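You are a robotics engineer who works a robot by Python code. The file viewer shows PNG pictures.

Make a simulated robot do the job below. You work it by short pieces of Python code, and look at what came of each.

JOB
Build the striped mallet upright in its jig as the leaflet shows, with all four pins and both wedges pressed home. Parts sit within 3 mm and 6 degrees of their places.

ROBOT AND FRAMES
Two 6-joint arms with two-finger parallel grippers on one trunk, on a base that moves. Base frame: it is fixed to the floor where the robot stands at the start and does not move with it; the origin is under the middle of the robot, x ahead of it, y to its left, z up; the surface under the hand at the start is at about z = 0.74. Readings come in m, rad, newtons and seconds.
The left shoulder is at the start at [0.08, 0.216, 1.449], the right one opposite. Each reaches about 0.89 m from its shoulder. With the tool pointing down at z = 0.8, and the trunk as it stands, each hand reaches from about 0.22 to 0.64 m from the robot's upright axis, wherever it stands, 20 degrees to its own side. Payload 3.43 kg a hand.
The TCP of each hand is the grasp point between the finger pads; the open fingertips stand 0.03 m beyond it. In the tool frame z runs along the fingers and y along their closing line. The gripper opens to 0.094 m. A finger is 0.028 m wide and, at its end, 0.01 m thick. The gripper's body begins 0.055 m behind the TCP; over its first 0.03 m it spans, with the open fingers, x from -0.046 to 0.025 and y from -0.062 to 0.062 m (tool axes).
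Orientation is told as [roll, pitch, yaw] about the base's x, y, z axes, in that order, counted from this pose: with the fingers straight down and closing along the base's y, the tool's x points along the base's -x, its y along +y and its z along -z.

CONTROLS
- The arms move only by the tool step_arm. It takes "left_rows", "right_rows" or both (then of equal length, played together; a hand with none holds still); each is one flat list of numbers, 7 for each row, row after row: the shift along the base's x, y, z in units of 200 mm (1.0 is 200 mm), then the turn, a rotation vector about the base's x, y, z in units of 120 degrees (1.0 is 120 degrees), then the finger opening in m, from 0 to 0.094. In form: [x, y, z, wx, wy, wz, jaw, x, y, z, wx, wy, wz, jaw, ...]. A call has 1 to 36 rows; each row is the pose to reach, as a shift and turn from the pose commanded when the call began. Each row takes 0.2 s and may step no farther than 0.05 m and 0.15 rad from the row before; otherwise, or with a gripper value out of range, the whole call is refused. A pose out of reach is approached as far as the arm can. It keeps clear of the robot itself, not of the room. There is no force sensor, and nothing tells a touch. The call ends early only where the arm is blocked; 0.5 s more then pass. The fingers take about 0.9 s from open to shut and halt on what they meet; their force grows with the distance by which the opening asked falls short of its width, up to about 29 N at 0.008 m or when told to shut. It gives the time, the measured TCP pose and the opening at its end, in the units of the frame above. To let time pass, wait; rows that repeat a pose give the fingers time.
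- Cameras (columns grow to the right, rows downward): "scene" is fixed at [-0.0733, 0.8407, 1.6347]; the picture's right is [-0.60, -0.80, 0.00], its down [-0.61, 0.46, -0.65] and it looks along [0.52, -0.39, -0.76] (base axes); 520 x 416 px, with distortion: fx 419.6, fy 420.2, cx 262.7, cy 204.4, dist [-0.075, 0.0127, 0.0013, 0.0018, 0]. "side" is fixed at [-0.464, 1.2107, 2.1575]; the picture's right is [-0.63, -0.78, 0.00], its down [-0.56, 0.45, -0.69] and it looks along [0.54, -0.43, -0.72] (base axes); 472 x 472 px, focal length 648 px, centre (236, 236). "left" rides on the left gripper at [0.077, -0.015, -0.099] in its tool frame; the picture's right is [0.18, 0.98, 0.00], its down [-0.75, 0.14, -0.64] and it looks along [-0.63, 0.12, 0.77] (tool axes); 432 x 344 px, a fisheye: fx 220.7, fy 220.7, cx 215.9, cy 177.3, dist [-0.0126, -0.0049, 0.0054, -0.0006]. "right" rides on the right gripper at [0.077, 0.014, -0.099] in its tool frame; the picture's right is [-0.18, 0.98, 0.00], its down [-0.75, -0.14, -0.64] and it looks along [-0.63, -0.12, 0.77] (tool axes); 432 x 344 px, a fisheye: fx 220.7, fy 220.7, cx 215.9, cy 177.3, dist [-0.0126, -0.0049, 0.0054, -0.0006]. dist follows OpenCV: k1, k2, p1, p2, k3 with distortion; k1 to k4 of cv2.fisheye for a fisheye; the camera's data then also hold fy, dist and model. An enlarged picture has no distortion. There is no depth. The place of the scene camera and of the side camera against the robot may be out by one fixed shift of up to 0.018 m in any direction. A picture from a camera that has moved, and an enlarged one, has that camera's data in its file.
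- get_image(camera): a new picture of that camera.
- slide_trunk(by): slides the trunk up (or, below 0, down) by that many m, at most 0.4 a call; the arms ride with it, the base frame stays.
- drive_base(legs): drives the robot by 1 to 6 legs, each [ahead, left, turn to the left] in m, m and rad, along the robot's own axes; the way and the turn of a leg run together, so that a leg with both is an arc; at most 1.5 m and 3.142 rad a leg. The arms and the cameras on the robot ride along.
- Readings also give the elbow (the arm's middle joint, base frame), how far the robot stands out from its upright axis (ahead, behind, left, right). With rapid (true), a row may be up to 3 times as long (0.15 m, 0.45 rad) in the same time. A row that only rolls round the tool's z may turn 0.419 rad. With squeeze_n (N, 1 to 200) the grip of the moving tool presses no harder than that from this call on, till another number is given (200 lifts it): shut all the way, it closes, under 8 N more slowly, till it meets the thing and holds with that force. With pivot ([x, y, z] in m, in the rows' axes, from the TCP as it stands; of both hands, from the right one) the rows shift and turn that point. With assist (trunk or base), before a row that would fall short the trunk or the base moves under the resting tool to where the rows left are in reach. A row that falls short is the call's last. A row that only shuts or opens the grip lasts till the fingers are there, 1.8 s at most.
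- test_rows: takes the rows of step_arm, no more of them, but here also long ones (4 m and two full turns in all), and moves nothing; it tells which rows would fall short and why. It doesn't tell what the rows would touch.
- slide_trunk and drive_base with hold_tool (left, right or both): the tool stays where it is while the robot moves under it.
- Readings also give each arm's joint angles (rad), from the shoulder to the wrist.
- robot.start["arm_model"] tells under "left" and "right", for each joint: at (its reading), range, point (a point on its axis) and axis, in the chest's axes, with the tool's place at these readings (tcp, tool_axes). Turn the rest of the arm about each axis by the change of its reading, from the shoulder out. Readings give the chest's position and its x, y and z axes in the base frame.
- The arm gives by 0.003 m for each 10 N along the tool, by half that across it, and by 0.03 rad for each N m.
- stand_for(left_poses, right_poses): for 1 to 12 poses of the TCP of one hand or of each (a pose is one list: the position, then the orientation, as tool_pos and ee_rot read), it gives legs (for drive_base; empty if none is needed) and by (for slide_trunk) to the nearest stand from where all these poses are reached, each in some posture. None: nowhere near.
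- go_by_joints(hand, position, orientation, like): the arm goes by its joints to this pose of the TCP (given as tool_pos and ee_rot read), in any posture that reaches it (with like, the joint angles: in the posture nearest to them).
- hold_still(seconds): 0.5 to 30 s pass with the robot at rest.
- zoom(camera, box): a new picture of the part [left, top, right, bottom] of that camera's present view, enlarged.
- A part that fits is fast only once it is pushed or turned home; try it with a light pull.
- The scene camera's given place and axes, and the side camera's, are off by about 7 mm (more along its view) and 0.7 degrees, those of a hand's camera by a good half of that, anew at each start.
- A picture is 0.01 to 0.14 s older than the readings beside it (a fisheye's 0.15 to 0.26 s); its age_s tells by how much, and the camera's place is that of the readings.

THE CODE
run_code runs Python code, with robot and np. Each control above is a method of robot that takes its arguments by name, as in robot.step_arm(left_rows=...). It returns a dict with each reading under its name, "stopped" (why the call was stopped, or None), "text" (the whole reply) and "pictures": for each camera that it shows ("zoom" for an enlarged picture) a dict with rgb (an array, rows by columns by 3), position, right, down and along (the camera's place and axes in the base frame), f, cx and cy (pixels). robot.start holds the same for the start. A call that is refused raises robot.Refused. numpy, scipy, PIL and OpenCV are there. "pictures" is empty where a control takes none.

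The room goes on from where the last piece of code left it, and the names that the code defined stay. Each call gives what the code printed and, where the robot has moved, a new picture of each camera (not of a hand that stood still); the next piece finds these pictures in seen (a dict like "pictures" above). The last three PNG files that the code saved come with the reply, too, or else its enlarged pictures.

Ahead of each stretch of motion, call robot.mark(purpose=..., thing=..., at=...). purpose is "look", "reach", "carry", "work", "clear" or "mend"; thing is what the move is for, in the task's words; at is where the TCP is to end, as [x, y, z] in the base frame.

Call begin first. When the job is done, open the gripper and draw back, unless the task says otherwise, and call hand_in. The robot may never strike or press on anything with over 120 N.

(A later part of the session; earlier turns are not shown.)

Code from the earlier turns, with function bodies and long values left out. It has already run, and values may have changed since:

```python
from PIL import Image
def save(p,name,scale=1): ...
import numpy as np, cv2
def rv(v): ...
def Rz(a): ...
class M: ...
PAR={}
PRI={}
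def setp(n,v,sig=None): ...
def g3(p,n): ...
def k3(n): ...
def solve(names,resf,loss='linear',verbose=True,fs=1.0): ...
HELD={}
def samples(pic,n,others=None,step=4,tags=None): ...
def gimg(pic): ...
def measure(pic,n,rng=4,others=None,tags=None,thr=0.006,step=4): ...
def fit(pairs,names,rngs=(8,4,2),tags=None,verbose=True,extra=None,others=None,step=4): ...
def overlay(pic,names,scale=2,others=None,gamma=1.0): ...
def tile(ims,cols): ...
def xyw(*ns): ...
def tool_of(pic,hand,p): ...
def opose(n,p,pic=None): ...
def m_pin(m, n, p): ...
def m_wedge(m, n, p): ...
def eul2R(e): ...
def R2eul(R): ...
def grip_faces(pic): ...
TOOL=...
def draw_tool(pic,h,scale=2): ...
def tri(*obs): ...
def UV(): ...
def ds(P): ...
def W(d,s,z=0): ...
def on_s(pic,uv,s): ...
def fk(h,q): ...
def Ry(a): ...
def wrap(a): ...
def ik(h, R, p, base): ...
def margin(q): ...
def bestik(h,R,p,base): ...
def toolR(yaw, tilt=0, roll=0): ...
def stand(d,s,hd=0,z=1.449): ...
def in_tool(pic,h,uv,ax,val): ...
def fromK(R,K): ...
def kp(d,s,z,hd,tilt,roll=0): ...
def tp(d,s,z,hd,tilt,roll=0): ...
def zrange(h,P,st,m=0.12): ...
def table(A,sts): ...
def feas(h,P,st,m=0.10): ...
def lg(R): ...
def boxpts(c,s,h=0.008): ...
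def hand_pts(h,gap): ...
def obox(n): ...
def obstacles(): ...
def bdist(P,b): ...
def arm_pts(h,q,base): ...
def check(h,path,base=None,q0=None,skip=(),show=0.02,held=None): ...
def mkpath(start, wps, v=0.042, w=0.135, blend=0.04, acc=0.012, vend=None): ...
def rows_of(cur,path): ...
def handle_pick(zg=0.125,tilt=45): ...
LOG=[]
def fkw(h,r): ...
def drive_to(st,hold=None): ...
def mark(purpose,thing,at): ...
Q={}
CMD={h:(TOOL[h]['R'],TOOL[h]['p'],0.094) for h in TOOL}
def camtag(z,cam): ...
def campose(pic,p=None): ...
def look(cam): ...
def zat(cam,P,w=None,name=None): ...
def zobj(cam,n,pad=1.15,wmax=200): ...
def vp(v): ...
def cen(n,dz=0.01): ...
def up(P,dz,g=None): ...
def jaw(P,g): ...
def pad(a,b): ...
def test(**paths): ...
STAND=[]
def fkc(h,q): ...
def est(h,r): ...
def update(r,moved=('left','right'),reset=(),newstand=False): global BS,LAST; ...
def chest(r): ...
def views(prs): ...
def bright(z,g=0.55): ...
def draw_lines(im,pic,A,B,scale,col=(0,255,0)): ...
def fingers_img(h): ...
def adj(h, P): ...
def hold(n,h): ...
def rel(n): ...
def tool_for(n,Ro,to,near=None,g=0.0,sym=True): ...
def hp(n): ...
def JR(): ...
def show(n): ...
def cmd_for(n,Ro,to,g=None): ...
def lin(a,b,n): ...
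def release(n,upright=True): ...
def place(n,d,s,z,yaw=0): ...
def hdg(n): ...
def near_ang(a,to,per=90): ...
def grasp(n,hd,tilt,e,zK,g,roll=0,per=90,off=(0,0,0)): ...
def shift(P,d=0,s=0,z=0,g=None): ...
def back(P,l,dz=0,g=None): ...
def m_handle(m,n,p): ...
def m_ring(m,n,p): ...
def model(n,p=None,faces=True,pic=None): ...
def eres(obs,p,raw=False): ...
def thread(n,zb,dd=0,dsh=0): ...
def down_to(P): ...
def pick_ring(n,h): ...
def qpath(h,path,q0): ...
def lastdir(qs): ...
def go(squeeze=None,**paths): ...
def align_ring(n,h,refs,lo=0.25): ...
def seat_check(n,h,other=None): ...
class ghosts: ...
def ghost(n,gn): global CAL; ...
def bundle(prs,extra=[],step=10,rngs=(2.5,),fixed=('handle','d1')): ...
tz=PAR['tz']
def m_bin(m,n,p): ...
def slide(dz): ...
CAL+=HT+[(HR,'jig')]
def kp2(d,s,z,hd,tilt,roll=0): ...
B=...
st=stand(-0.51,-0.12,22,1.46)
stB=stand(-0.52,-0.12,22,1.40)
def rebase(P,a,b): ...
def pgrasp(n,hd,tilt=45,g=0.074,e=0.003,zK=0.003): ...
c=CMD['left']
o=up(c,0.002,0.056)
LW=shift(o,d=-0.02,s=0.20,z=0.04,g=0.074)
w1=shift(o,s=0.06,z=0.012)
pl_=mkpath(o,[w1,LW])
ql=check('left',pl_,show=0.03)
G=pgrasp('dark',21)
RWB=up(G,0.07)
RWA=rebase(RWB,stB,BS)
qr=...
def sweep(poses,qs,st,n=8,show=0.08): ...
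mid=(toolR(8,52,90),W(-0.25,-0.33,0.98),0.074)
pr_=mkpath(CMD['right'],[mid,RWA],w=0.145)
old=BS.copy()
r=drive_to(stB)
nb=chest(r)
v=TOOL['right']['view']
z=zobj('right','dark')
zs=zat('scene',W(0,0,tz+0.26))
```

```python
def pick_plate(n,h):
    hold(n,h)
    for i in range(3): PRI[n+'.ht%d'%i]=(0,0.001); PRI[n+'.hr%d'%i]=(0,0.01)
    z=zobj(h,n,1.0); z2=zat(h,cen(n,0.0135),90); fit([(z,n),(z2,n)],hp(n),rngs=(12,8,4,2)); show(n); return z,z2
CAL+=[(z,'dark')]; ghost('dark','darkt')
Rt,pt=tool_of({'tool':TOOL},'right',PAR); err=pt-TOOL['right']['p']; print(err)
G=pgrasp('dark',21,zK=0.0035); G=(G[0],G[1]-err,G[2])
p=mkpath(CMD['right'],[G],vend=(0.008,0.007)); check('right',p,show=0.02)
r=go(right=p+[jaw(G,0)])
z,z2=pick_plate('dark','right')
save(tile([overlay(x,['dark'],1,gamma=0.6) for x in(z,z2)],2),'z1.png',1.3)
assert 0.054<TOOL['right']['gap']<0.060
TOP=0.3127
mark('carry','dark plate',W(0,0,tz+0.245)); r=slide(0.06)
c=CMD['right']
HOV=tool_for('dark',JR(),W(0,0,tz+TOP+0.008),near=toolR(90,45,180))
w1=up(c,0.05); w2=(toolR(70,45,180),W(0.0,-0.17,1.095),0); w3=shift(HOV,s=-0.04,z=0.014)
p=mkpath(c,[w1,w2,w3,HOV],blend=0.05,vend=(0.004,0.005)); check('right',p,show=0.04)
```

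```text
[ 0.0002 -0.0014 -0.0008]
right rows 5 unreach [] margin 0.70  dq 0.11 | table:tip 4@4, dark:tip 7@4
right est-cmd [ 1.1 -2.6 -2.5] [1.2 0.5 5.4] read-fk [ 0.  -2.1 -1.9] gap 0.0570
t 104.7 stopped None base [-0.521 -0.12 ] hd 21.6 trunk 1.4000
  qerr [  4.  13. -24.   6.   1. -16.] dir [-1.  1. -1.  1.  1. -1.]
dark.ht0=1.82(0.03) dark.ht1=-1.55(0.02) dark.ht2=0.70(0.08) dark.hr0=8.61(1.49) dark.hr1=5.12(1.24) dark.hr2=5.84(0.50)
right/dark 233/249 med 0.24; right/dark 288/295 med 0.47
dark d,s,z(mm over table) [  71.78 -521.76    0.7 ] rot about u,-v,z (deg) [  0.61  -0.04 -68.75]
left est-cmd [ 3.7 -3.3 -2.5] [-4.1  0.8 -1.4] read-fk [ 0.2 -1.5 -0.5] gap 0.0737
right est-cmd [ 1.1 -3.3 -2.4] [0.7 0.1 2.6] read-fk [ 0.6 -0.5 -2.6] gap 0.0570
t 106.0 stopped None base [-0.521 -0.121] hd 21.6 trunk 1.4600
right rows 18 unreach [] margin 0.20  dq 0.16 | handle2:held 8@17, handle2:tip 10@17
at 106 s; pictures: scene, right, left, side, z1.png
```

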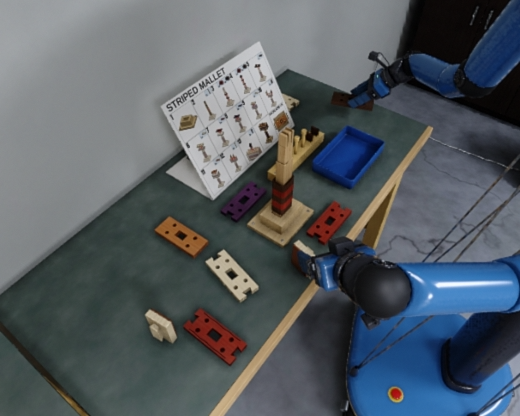

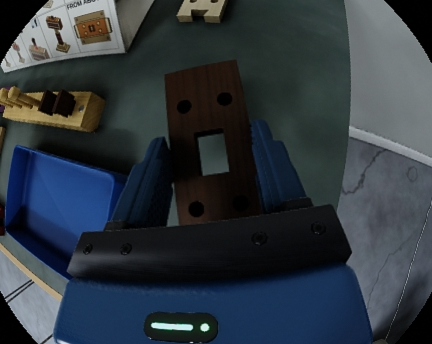

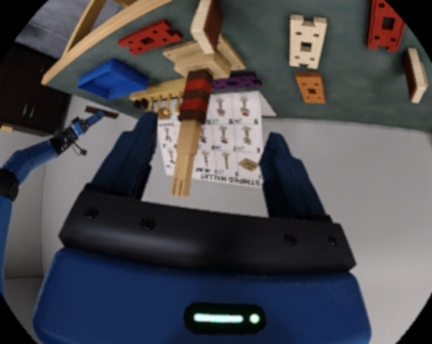

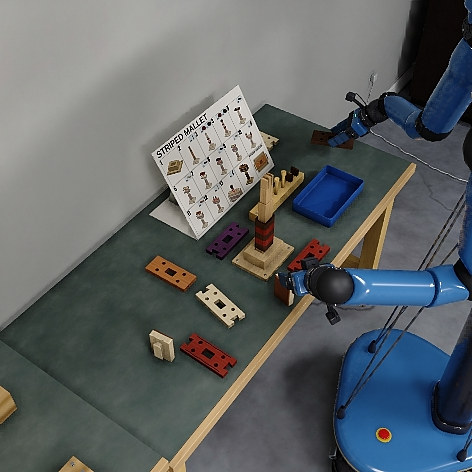

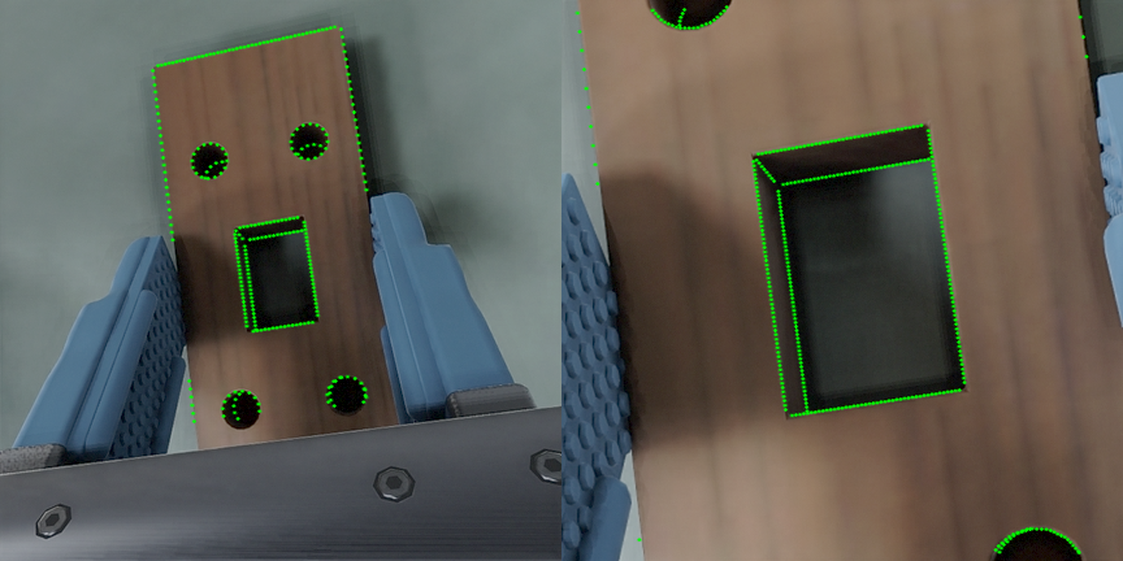

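```python
def resync(h,f=0.7):
    c=CMD[h]; T=TOOL[h]; CMD[h]=(rv(f*0.5*lg(T['R']@c[0].T))@c[0],c[1]+f*(T['p']-c[1]),c[2])
resync('right',0.8); resync('left',0.8)
def carry_plate(n,h,via,dry=False):
    sg=1 if h=='right' else -1; c=CMD[h]
    HOV=tool_for(n,JR(),W(0,0,tz+TOP+0.009),near=toolR(90*sg,45,180)); w3=shift(HOV,s=-0.04*sg,z=0.012)
    p=mkpath(c,via+[w3,HOV],blend=0.05,vend=(0.004,0.005)); check(h,p,show=0.03)
    if not dry: go(**{h:p+[p[-1]]})
def align_plate(n,h,extra=()):
    v=TOOL[h]['view']
    z=zobj(h,n,1.0); z2=zat(h,W(0,0,tz+TOP+0.01),72); zs=zat('scene',W(0,0,tz+TOP-0.015)); zd=zat('side',W(0,0,tz+TOP-0.015))
    fit([(z,n),(z2,n)],hp(n),rngs=(8,4,2)); show(n)
    fit([(zs,n),(zd,n)],k3(v+'.t'),rngs=(10,6,3)); show(n)
    fit([(z2,'handle')],k3(v+'.t'),rngs=(14,8,4,2),tags=lambda t:t in('prtop','prch'),step=3); show(n)
    save(tile([overlay(z2,[n,'handle'],2,gamma=0.6),overlay(zs,[n,'handle'],2,gamma=0.7)],2),'z1.png'); return z,z2,zs,zd
c=CMD['right']
carry_plate('dark','right',[up(c,0.05),(toolR(70,45,180),W(0.0,-0.17,1.095),0)])
ZZ=align_plate('dark','right')
```

```text
right rows 18 unreach [] margin 0.20  dq 0.16 | handle2:held 9@17, handle2:tip 11@17
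right est-cmd [1.3 0.1 0.3] [ 3.2 -2.8 -0.5] read-fk [ 0.1 -0.6 -1.4] gap 0.0570
t 110.3 stopped None base [-0.521 -0.121] hd 21.6 trunk 1.4600
  qerr [ 2.  2. -1.  2.  2. -4.] dir [-1.  1. -1. -1.  1.  1.]
dark.ht0=1.60(0.02) dark.ht1=-1.81(0.02) dark.ht2=1.86(0.07) dark.hr0=2.12(0.93) dark.hr1=9.59(1.12) dark.hr2=6.98(0.55)
right/dark 237/250 med 0.54; right/dark 297/298 med 0.23
dark d,s,z(mm over table) [  1.61  -0.4  323.21] rot about u,-v,z (deg) [-0.58  0.12  0.03]
right39.t0=0.28(0.25) right39.t1=-2.88(0.21) right39.t2=-3.88(0.28)
scene/dark 308/308 med 0.39; side/dark 282/282 med 0.44
dark d,s,z(mm over table) [  1.08  -3.24 319.33] rot about u,-v,z (deg) [-0.58  0.12  0.03]
right39.t0=-0.05(0.04) right39.t1=-2.38(0.02) right39.t2=-4.06(0.13)
right/handle 426/586 med 0.69
dark d,s,z(mm over table) [  0.9   -2.67 319.15] rot about u,-v,z (deg) [-0.58  0.12  0.03]
at 110 s; pictures: scene, right, side
```

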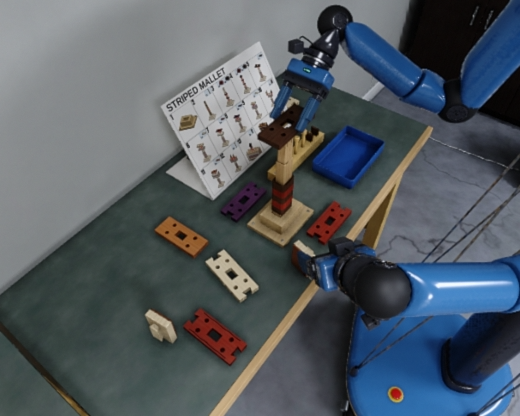

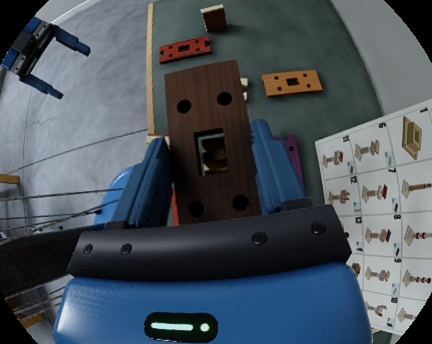

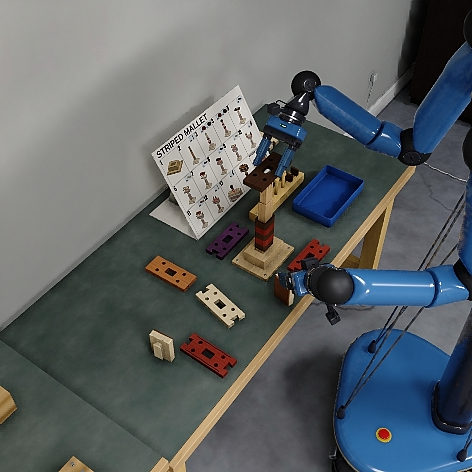

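```python
def save(p,name,scale=1):
    im=Image.fromarray(p['rgb'] if isinstance(p,dict) else p); scale=min(scale,1800/im.width)
    if scale!=1: im=im.resize((int(im.width*scale),int(im.height*scale)),Image.LANCZOS)
    im.save(name)
z,z2,zs,zd=ZZ; v=TOOL['right']['view']; n='dark'
save(tile([overlay(z2,[n,'handle'],2,gamma=0.5),cv2.resize(bright(z2,0.5),None,fx=2,fy=2,interpolation=cv2.INTER_CUBIC)],2),'z1.png')
for k in vp(v): PAR[k]=0
rf=[(zobj('right',o),o) for o in('orange','crack')]
fit(rf,k3(v+'.t'),rngs=(10,6,3)); show(n)
PAR[v+'.t2']=-0.001
fit([(z2,'handle')],k3(v+'.t')[:2],rngs=(14,8,4,2),tags=lambda t:t in('prtop','prch'),step=3); show(n)
zl=zat('left',W(0,0,tz+0.30),72)
save(tile([overlay(zs,[n,'handle'],2,gamma=0.7),overlay(zl,[n,'handle'],2,gamma=0.7)],2),'z2.png')
```

```text
right39.t0=-1.03(0.03) right39.t1=-2.29(0.06) right39.t2=-1.52(0.08)
right/orange 391/391 med 0.12; right/crack 337/344 med 0.18
dark d,s,z(mm over table) [ -0.01  -2.31 321.69] rot about u,-v,z (deg) [-0.58  0.12  0.03]
right39.t0=-0.58(0.01) right39.t1=-2.86(0.01)
right/handle 453/570 med 0.77
dark d,s,z(mm over table) [  0.26  -2.99 322.21] rot about u,-v,z (deg) [-0.58  0.12  0.03]
at 110 s; pictures: z1.png, z2.png
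```

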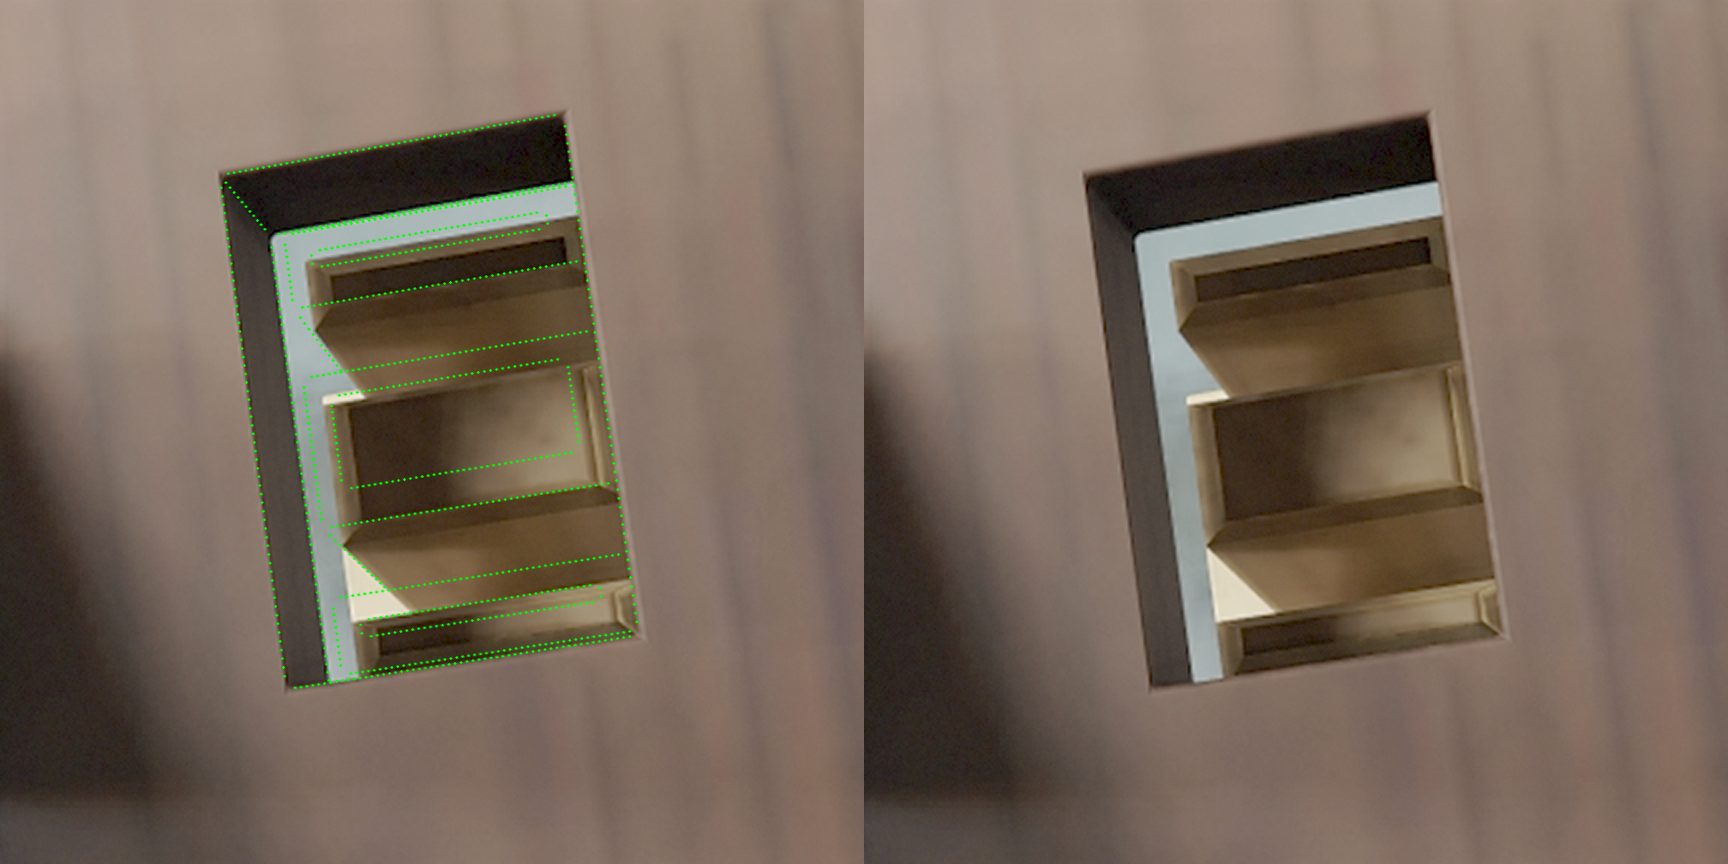

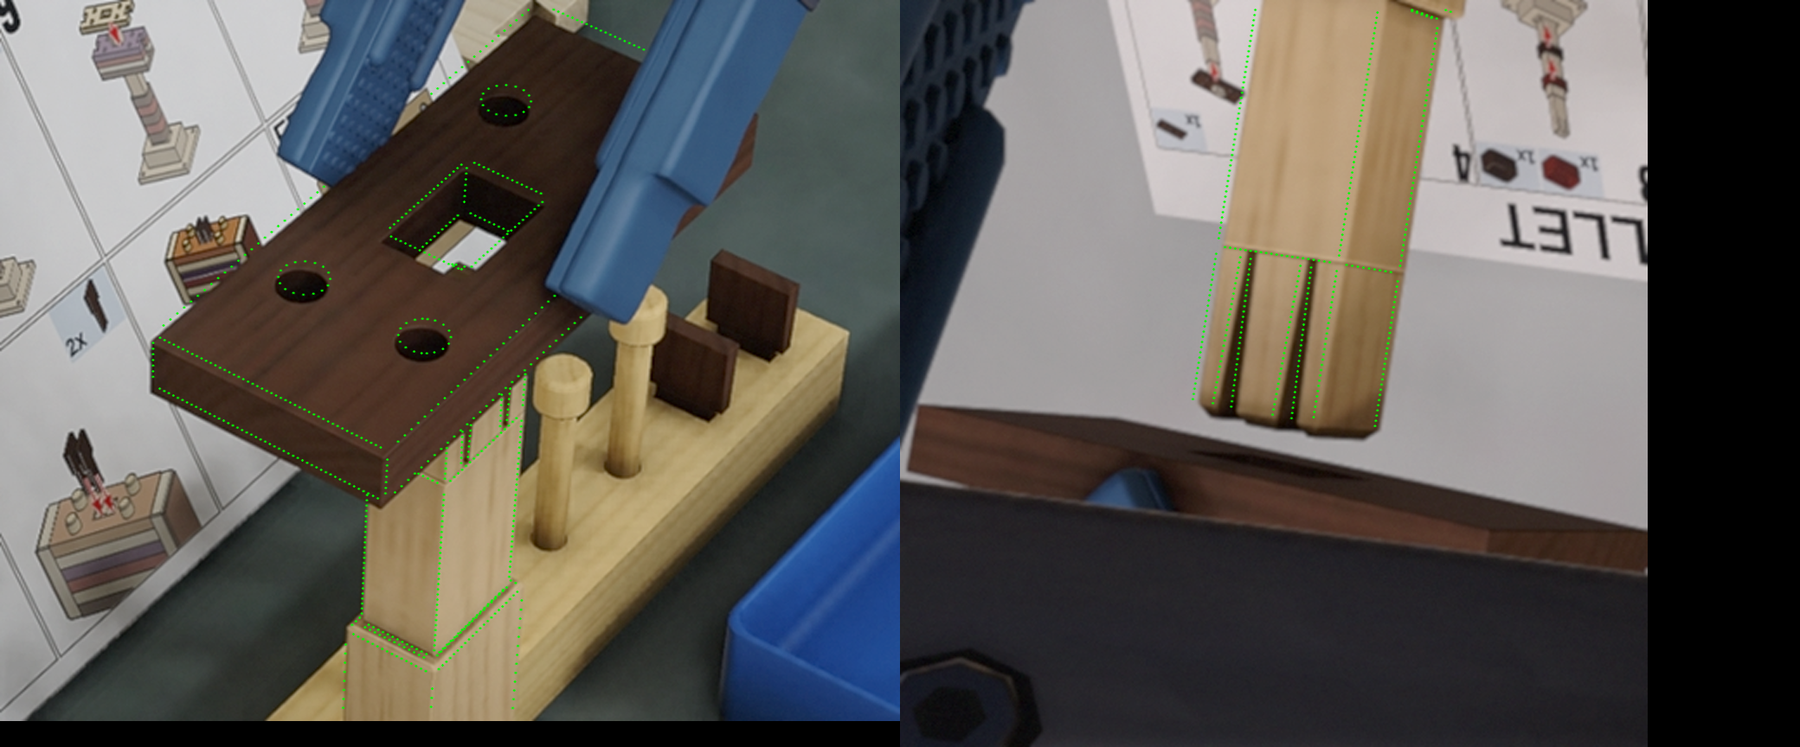

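```python
def search(pic,n,names,rad=30,tags=None,others=None):
    I,T,uv,N=samples(pic,n,others,3,tags); g=gimg(pic)
    gx=cv2.Sobel(g,cv2.CV_32F,1,0,ksize=3)/8; gy=cv2.Sobel(g,cv2.CV_32F,0,1,ksize=3)/8; H,Wd=g.shape[:2]
    sh=np.arange(-rad,rad+1); S_=np.zeros((len(sh),len(sh))); u=np.round(uv).astype(int)
    for a,dy in enumerate(sh):
        yy=np.clip(u[:,1]+dy,0,H-1)[None]; xx=np.clip(u[None,:,0]+sh[:,None],0,Wd-1)
        m=np.linalg.norm(gx[yy,xx]*N[None,:,0,None]+gy[yy,xx]*N[None,:,1,None],axis=2); S_[a]=np.minimum(m,0.025).mean(1)
    S_=cv2.GaussianBlur(S_,(0,0),0.8); a,b=np.unravel_index(S_.argmax(),S_.shape); d=np.array([sh[b],sh[a]])
    ob=dict(pic=pic,n=n,I=I,T=T,uv=uv+d,N=N,w=np.ones(len(I)))
    solve(names,lambda p_:eres([ob],p_),verbose=False); return d,round(float(S_.max()/np.median(S_)),2)
PT=lambda t:t in('prtop','prch')
for k in vp(v): PAR[k]=0
PAR[v+'.t2']=-0.001
print(search(z2,'handle',k3(v+'.t')[:2],30,PT)); show(n)
fit([(z2,'handle')],k3(v+'.t')[:2],rngs=(3,2),tags=PT,step=3); show(n)
save(tile([overlay(z2,[n,'handle'],2,gamma=0.5),overlay(zs,[n,'handle'],2,gamma=0.7)],2),'z1.png')
```

```text
(array([  7, -10]), 1.72)
dark d,s,z(mm over table) [  0.49  -1.59 322.21] rot about u,-v,z (deg) [-0.58  0.12  0.03]
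right39.t0=-0.97(0.01) right39.t1=-1.52(0.01)
right/handle 460/522 med 0.98
dark d,s,z(mm over table) [  0.25  -1.59 322.21] rot about u,-v,z (deg) [-0.58  0.12  0.03]
at 110 s; pictures: z1.png
```

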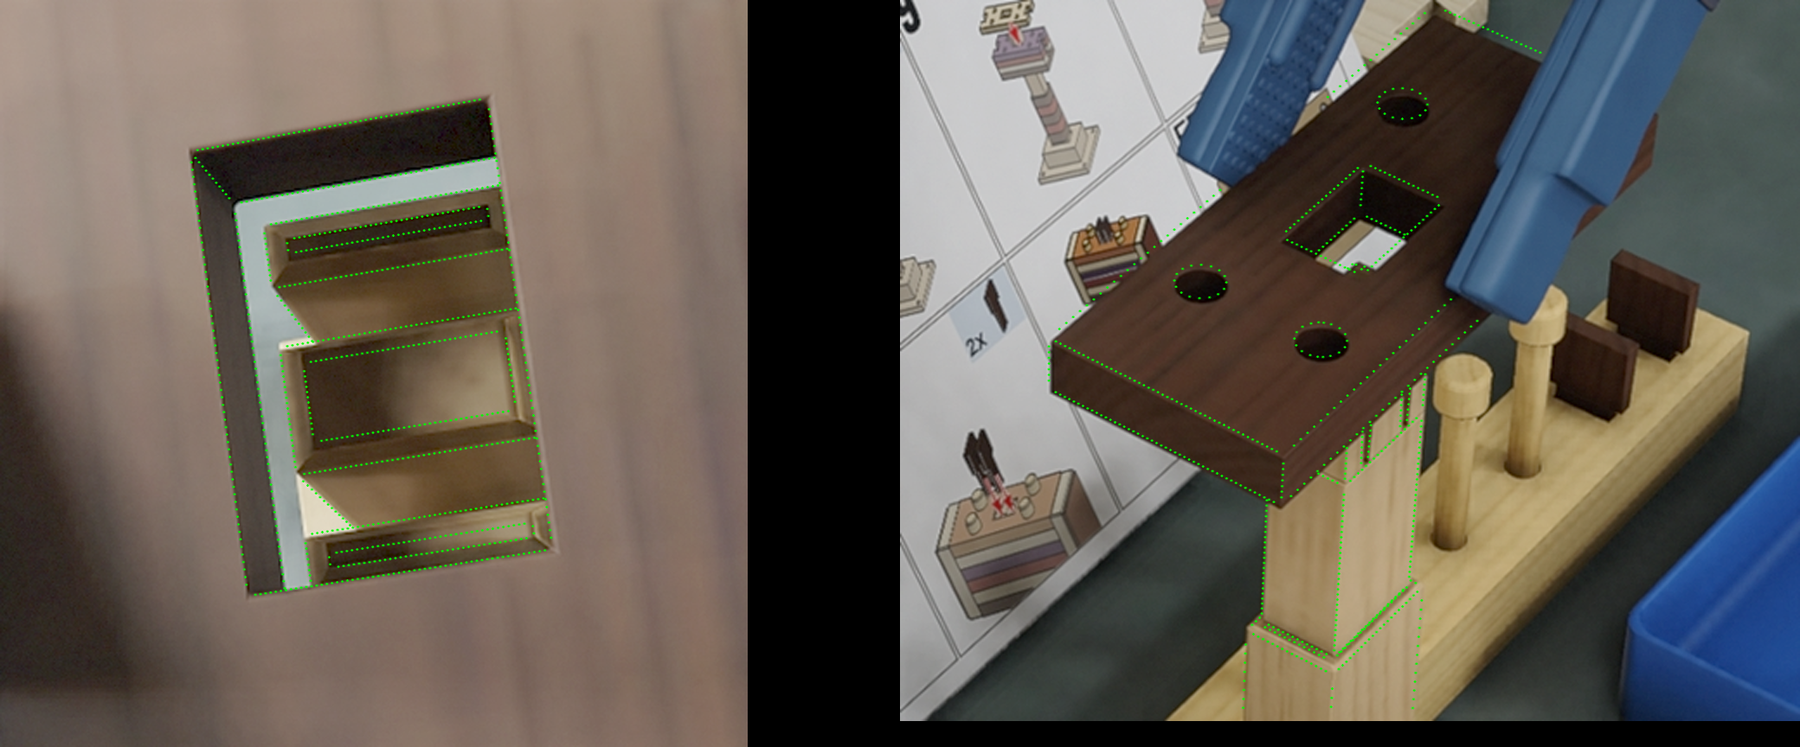

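```python
def joint_plate(n,h,ZZ,rngs=(4,2)):
    z,z2,zs,zd=ZZ; v=TOOL[h]['view']
    for rg_ in rngs:
        obs=[measure(x,n,rg_) for x in(z,z2,zs,zd)]+[measure(z2,'handle',2,tags=PT,step=3)]; obs=[o for o in obs if o is not None and len(o['I'])>3]
        solve(hp(n)+k3(v+'.t'),lambda p_:eres(obs,p_),loss='c',verbose=False)
    print([round(float(np.median(np.abs(x))),2) for x in eres(obs,PAR,True)],np.round(g3(PAR,v+'.t')*1000,1)); show(n)
joint_plate(n,'right',ZZ)
PZ=[0.2277+0.0135*k for k in range(7)]
def thread_plate(n,zb,over=0.003):
    at=lambda z_: cmd_for(n,JR(),W(0,0,tz+z_)); z0=opose(n,PAR)[1][2]-tz
    zs=[z0-0.001,z0-0.003,TOP+0.001,TOP-0.003,TOP-0.008]
    k=int(np.ceil((TOP-0.008-zb-0.004)/0.014)); zs+=list(np.linspace(TOP-0.008,zb+0.004,k+1)[1:])+[zb,zb-over]
    return [at(z_) for z_ in zs]
def seat_plate(n,h):
    v=TOOL[h]['view']; zs=zat('scene',opose(n,PAR)[1]+[0,0,0.02]); zd=zat('side',opose(n,PAR)[1]+[0,0,0.02]); z=zobj(h,n,1.0)
    fit([(z,n)],hp(n),rngs=(8,4,2),verbose=False); show(n)
    save(tile([overlay(zs,[n,'handle'],1,gamma=0.7),overlay(z,[n,'handle'],1,gamma=0.7)],2),'z1.png',1.5); return zs,zd,z
p=thread_plate('dark',PZ[0]); check('right',p,show=0.02,skip=())
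r=go(right=p); ZS_=seat_plate('dark','right')
```

```text
[0.52, 0.33, 0.41, 0.19, 1.02] [-1.2 -1.4 -1.9]
dark d,s,z(mm over table) [  0.01  -1.24 320.85] rot about u,-v,z (deg) [-0.46 -0.39 -0.06]
right rows 13 unreach [] margin 0.28  dq 0.03 | handle2:held -10@5, handle2:tip -10@8, handle1:held -2@12, handle1:tip -1@12
right est-cmd [ 1.9 -0.2  2.9] [ 6.  -2.3 -0.9] read-fk [-0.1 -0.1 -0.4] gap 0.0570
t 113.2 stopped None base [-0.521 -0.121] hd 21.6 trunk 1.4600
  qerr [ 4.  3.  4.  4. -3. -1.] dir [-1.  -1.  -1.  -0.6  1.  -1. ]
dark d,s,z(mm over table) [  1.94   0.98 228.02] rot about u,-v,z (deg) [-0.19 -0.12 -0.03]
at 113 s; pictures: scene, right, side, z1.png
```

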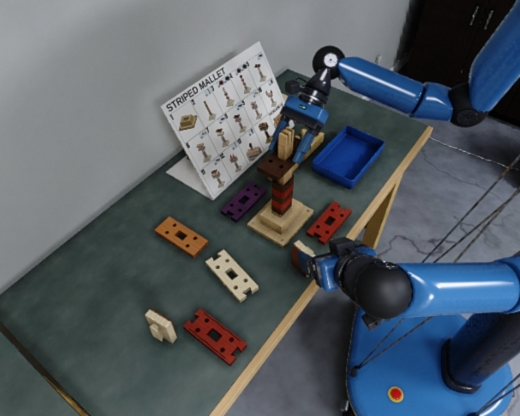

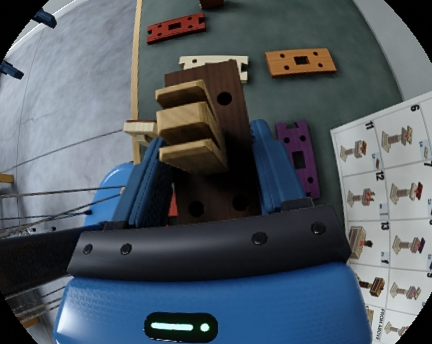

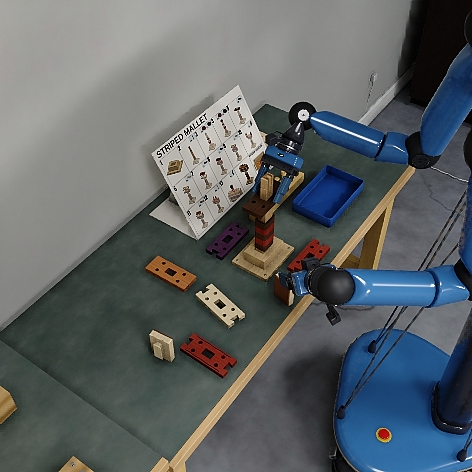

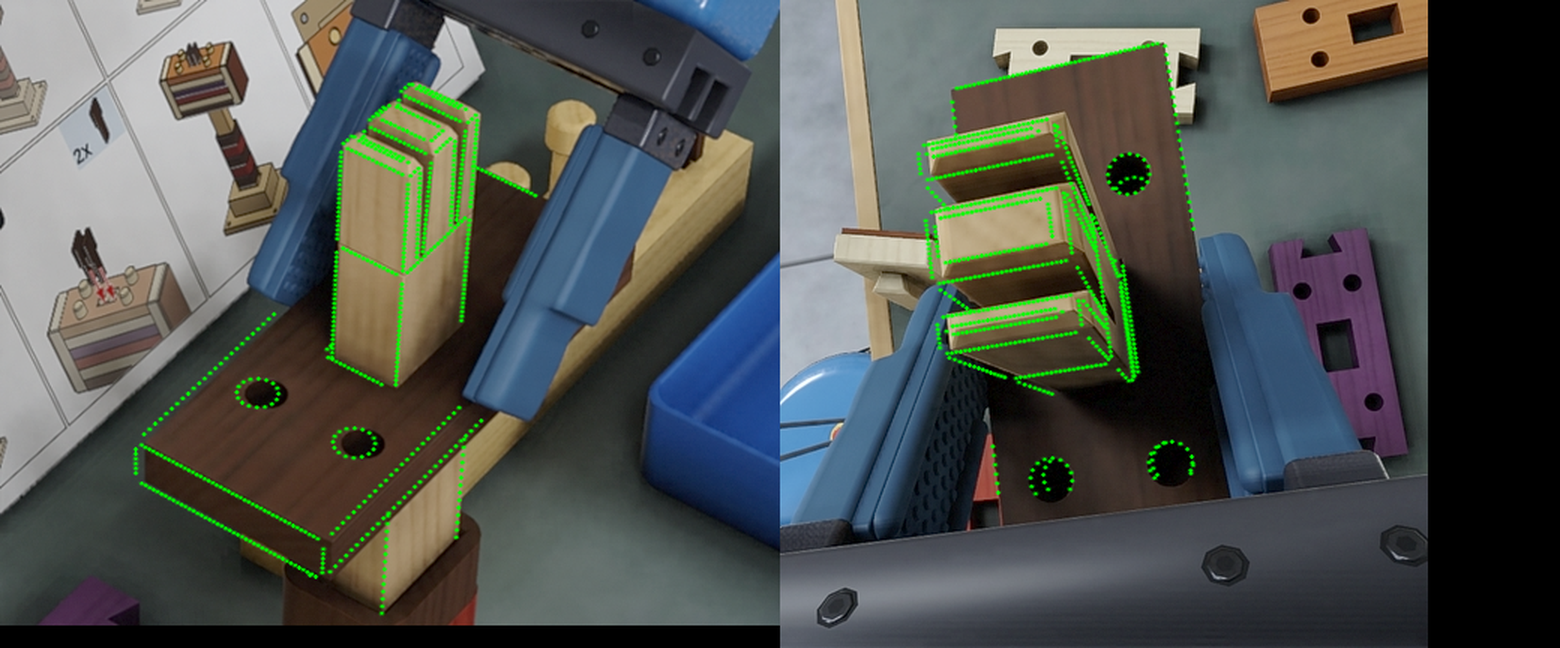

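```python
place('dark',0,0,PZ[0])
c=CMD['right']; o=up(c,0.003,0.078)
GR=pgrasp('red',88); RW=shift(GR,d=-0.01,s=-0.06,z=0.07,g=0.072)
w1=shift(o,s=-0.05,z=0.03); w2=shift(o,d=-0.06,s=-0.135,z=0.0)
pr_=mkpath(o,[w1,w2,RW]); check('right',pr_,show=0.03)
ghost('cream1','cream1t')
G=pgrasp('cream1',-13); HV=up(G,0.045)
for sg in(1,-1):
    mid=(toolR(-25,45,sg*90),(CMD['left'][1]+HV[1])/2+[0,0,0.0],0.074)
    p_=mkpath(CMD['left'],[mid,HV],w=0.145); print(sg,check('left',p_,show=0.04))
print(ik('left',G[0],G[1],BS)[0])
```

```text
right rows 11 unreach [] margin 0.26  dq 0.09 | dark:tip 10@0, handle1:tip 28@0, handle2:tip 29@0
left rows 23 unreach [] margin -0.11 (14, array([ 0.11, -0.01,  0.  ,  1.5 ,  0.65, -1.03,  3.11])) dq 6.15 | cream1:tip 35@22
1 [ 0.0131  0.2115  0.      0.9927  0.738  -0.6615  2.0481]
left rows 27 unreach [] margin 0.34  dq 0.15 | cream1:tip 35@26
-1 [ 0.0131  0.2115  0.      0.9927  0.738  -0.6615  2.0481]
[ 0.0131  0.3359  0.      0.6344  1.0107 -0.5096  1.7226]
at 113 s; pictures: none, as the robot has not moved
```

```python
G=pgrasp('cream1',-13,zK=0.004); HV=up(G,0.05)
mid=(toolR(-25,45,-90),(CMD['left'][1]+HV[1])/2,0.074)
pl_=mkpath(CMD['left'],[mid,HV,G],w=0.145,vend=(0.008,0.007)); check('left',pl_,show=0.03)
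mark('clear','dark plate',RW[1]); r=go(right=[o])
mark('reach','first cream plate',G[1]); r=go(left=pl_+[jaw(G,0)],right=pr_)
z,z2=pick_plate('cream1','left')
assert 0.054<TOOL['left']['gap']<0.060
zs=zat('scene',W(0,0,tz+0.25)); zd=zat('side',W(0,0,tz+0.25))
for k in('.rx','.ry'): setp('dark'+k,0,0.01)
PRI['dark.z']=(PZ[0],0.0007)
fit([(zs,'dark'),(zd,'dark')],xyw('dark')+['dark.z','dark.rx','dark.ry'],rngs=(4,2)); show('dark')
save(tile([overlay(z,['cream1'],1,gamma=0.9),overlay(zs,['dark','handle'],1,gamma=0.7)],2),'z1.png',1.3)
c=CMD['left']
BS_=BS.copy(); BS[3]=1.50; CMD['left']=up(c,0.04); 
carry_plate('cream1','left',[up(c,0.10),(toolR(-65,45,180),W(-0.005,0.19,1.085),0)],dry=True)
BS[:]=BS_; CMD['left']=c
```

```text
left rows 28 unreach [] margin 0.34  dq 0.20 | table:tip 4@27, cream1:tip 8@26
right est-cmd [ 0.6 -1.6 -0.4] [-0.9 -2.9 -1. ] read-fk [ 0.3 -0.3 -1.1] gap 0.0781
t 114.0 stopped None base [-0.521 -0.121] hd 21.6 trunk 1.4600
  qerr [ 3. -2.  4. -2. -1. -2.] dir [-0.   0.2  1.  -0.1 -1.   1. ]
left est-cmd [2.4 0.5 2.5] [1.2 2.3 3.2] read-fk [ 1.1  0.4 -1.7] gap 0.0570
right est-cmd [ 0.6 -2.6  1.7] [-2.5  0.2  4.1] read-fk [-0.5 -0.5 -1.3] gap 0.0720
t 121.1 stopped None base [-0.521 -0.121] hd 21.6 trunk 1.4600
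  qerr [ -4.  -5.  22. -31.  -3.  38.] dir [-1.  1. -1.  1.  1. -1.]
  qerr [ 10.  -0.   8.  -5. -16.  -3.] dir [-1. -1. -1.  1.  1. -1.]
cream1.ht0=0.84(0.02) cream1.ht1=0.02(0.02) cream1.ht2=0.98(0.07) cream1.hr0=-0.25(1.23) cream1.hr1=0.28(1.18) cream1.hr2=-0.19(0.43)
left/cream1 249/249 med 0.37; left/cream1 289/289 med 0.22
cream1 d,s,z(mm over table) [ -4.72 221.8    0.98] rot about u,-v,z (deg) [ 0.02 -0.   76.54]
dark.x=470.77(0.30) dark.y=342.99(0.28) dark.yaw=1850.50(0.58) dark.z=227.17(0.38) dark.rx=1.22(0.70) dark.ry=-1.77(1.27)
scene/dark 305/305 med 0.15; side/dark 290/290 med 0.09
dark d,s,z(mm over table) [  0.76  -0.73 227.17] rot about u,-v,z (deg) [-0.12 -0.04  0.02]
left rows 16 unreach [] margin 0.15 (12, array([-0.19,  0.52,  0.  ,  1.32,  0.82, -1.86,  1.66])) dq 0.18 | handle2:held 9@15, handle2:tip 15@15
at 121 s; pictures: scene, right, left, side, z1.png
```

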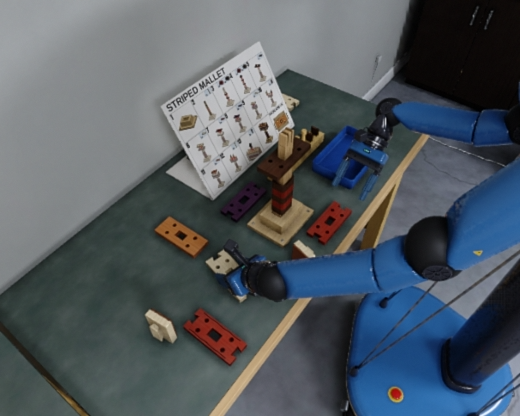

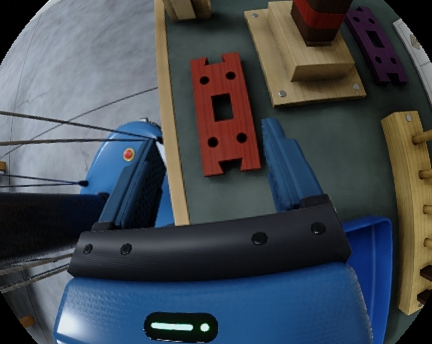

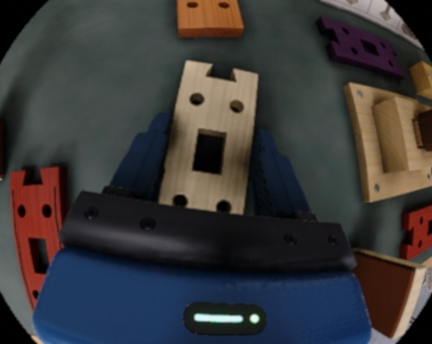

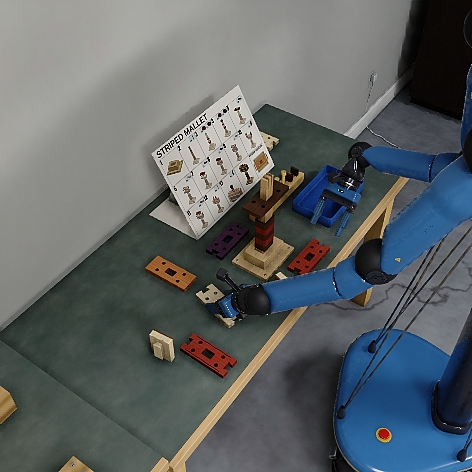

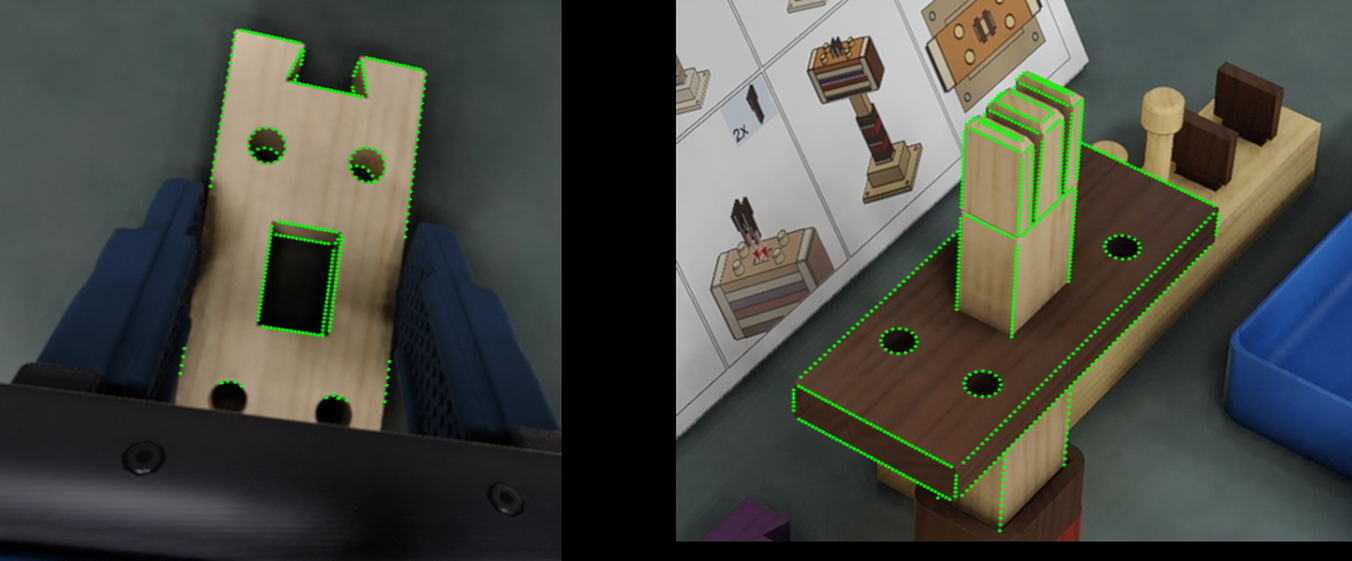

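```python
def align_plate(n,h):
    v=TOOL[h]['view']
    z=zobj(h,n,1.0); z2=zat(h,W(0,0,tz+TOP+0.01),72); zs=zat('scene',W(0,0,tz+TOP-0.015)); zd=zat('side',W(0,0,tz+TOP-0.015))
    fit([(z,n),(z2,n)],hp(n),rngs=(8,4,2),verbose=False); show(n)
    print(search(z2,'handle',k3(v+'.t')[:2],32,PT)); fit([(z2,'handle')],k3(v+'.t')[:2],rngs=(3,2),tags=PT,step=3,verbose=False); show(n)
    save(tile([overlay(z2,[n,'handle'],2,gamma=0.6),overlay(zs,[n,'handle'],2,gamma=0.7)],2),'z1.png',0.8); return z,z2,zs,zd
mark('carry','first cream plate',W(0,0,tz+0.26)); r=slide(0.04)
resync('left',0.5); resync('right',0.6); c=CMD['left']
carry_plate('cream1','left',[up(c,0.06),(toolR(-65,45,180),W(-0.005,0.19,1.085),0)])
ZZ=align_plate('cream1','left')
```

```text
left est-cmd [ 1.7 -0.1  1.3] [1.1 3.9 4.9] read-fk [ 1.9 -0.5 -0.5] gap 0.0570
right est-cmd [ 1.5 -1.6  1.2] [-1.2 -0.8  3.2] read-fk [-0.3 -0.4 -2. ] gap 0.0720
t 122.2 stopped None base [-0.521 -0.121] hd 21.6 trunk 1.5000
left rows 16 unreach [] margin 0.15 (12, array([-0.19,  0.52,  0.  ,  1.32,  0.82, -1.86,  1.66])) dq 0.18 | handle2:held 9@15, handle2:tip 15@15
left est-cmd [ 0.5 -0.9  2.3] [-0.4 -2.9 -2. ] read-fk [-0.5  0.2 -1.6] gap 0.0000
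t 126.2 stopped None base [-0.521 -0.121] hd 21.6 trunk 1.5000
  qerr [-2.  2.  5.  2. -3.  4.] dir [-1. -1. -1. -1.  1.  1.]
cream1 d,s,z(mm over table) [  2.79  -1.31 324.79] rot about u,-v,z (deg) [ 0.11  0.38 -0.18]
code72:8: RuntimeWarning: Mean of empty slice.
  m=np.linalg.norm(gx[yy,xx]*N[None,:,0,None]+gy[yy,xx]*N[None,:,1,None],axis=2); S_[a]=np.minimum(m,0.025).mean(1)
numpy/_core/_methods.py:136: RuntimeWarning: invalid value encountered in divide
  ret = um.true_divide(
(array([-32, -32]), nan)
Traceback (most recent call last):
  File "code76", line 11, in <module>
    ZZ=align_plate('cream1','left')
  File "code76", line 6, in align_plate
    print(search(z2,'handle',k3(v+'.t')[:2],32,PT)); fit([(z2,'handle')],k3(v+'.t')[:2],rngs=(3,2),tags=PT,step=3,verbose=False); show(n)
                                                     ~~~^^^^^^^^^^^^^^^^^^^^^^^^^^^^^^^^^^^^^^^^^^^^^^^^^^^^^^^^^^^^^^^^^^^^^^^^
  File "code7", line 90, in solve
    s=least_squares(f,x0,x_scale=1e-3,diff_step=None,max_nfev=30)
  File "code7", line 87, in f
    p=dict(PAR); p.update(zip(names,x)); r=resf(p)
                                           ~~~~^^^
ValueError: need at least one array to concatenate
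at 126 s; pictures: scene, right, left, side, 272_zoom.png, 273_zoom.png, 274_zoom.png
```

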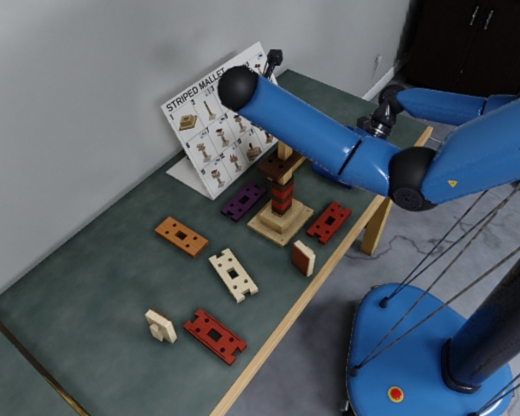

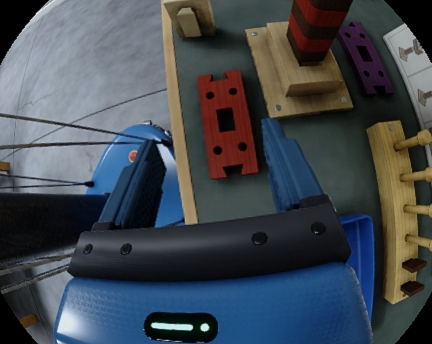

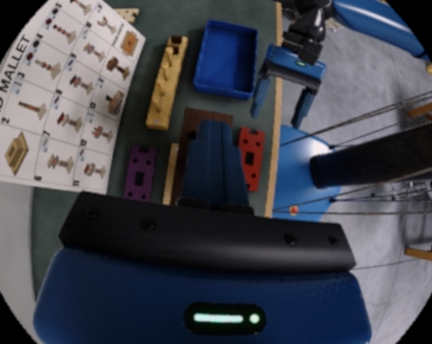

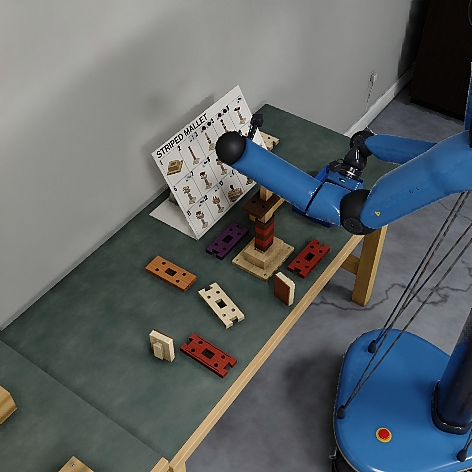

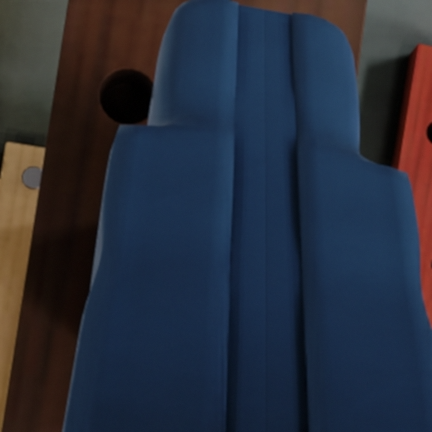

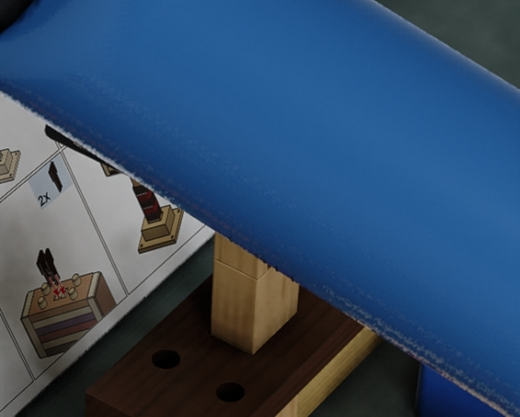

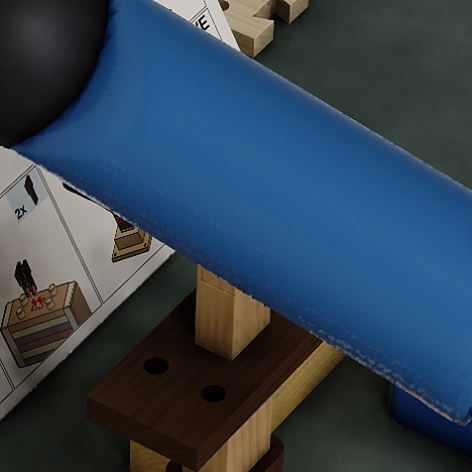

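```python
del HELD['cream1']
for k in vp(TOOL['left']['view']): PAR[k]=0
for k in('.x','.y','.yaw'): PAR['cream1'+k]=PAR['cream1t'+k]
zs=zat('scene',cen('cream1')); zd=zat('side',cen('cream1'))
best=None
for dy in np.radians(np.arange(-12,13,2)):
    for k in('.x','.y','.yaw'): PAR['cream1'+k]=PAR['cream1t'+k]
    PAR['cream1.yaw']+=dy; d_,sc=search(zs,'cream1',['cream1.x','cream1.y'],30,others=[])
    if best is None or sc>best[0]: best=(sc,[PAR['cream1'+k] for k in('.x','.y','.yaw')])
for k,x in zip(('.x','.y','.yaw'),best[1]): PAR['cream1'+k]=x
fit([(zs,'cream1'),(zd,'cream1')],xyw('cream1'),rngs=(6,4,2)); show('cream1')
save(tile([overlay(zs,['cream1'],1),zd['rgb']],2),'z1.png',1.7)
print(LOG[-2]['left_finger_gap'])
```

```text
cream1.x=403.19(0.02) cream1.y=551.82(0.01) cream1.yaw=-70.77(0.32)
scene/cream1 451/455 med 0.17; side/cream1 411/411 med 0.09
cream1 d,s,z(mm over table) [ -6.63 218.64   0.  ] rot about u,-v,z (deg) [ 0.    0.   69.94]
0.057
at 126 s; pictures: z1.png
```

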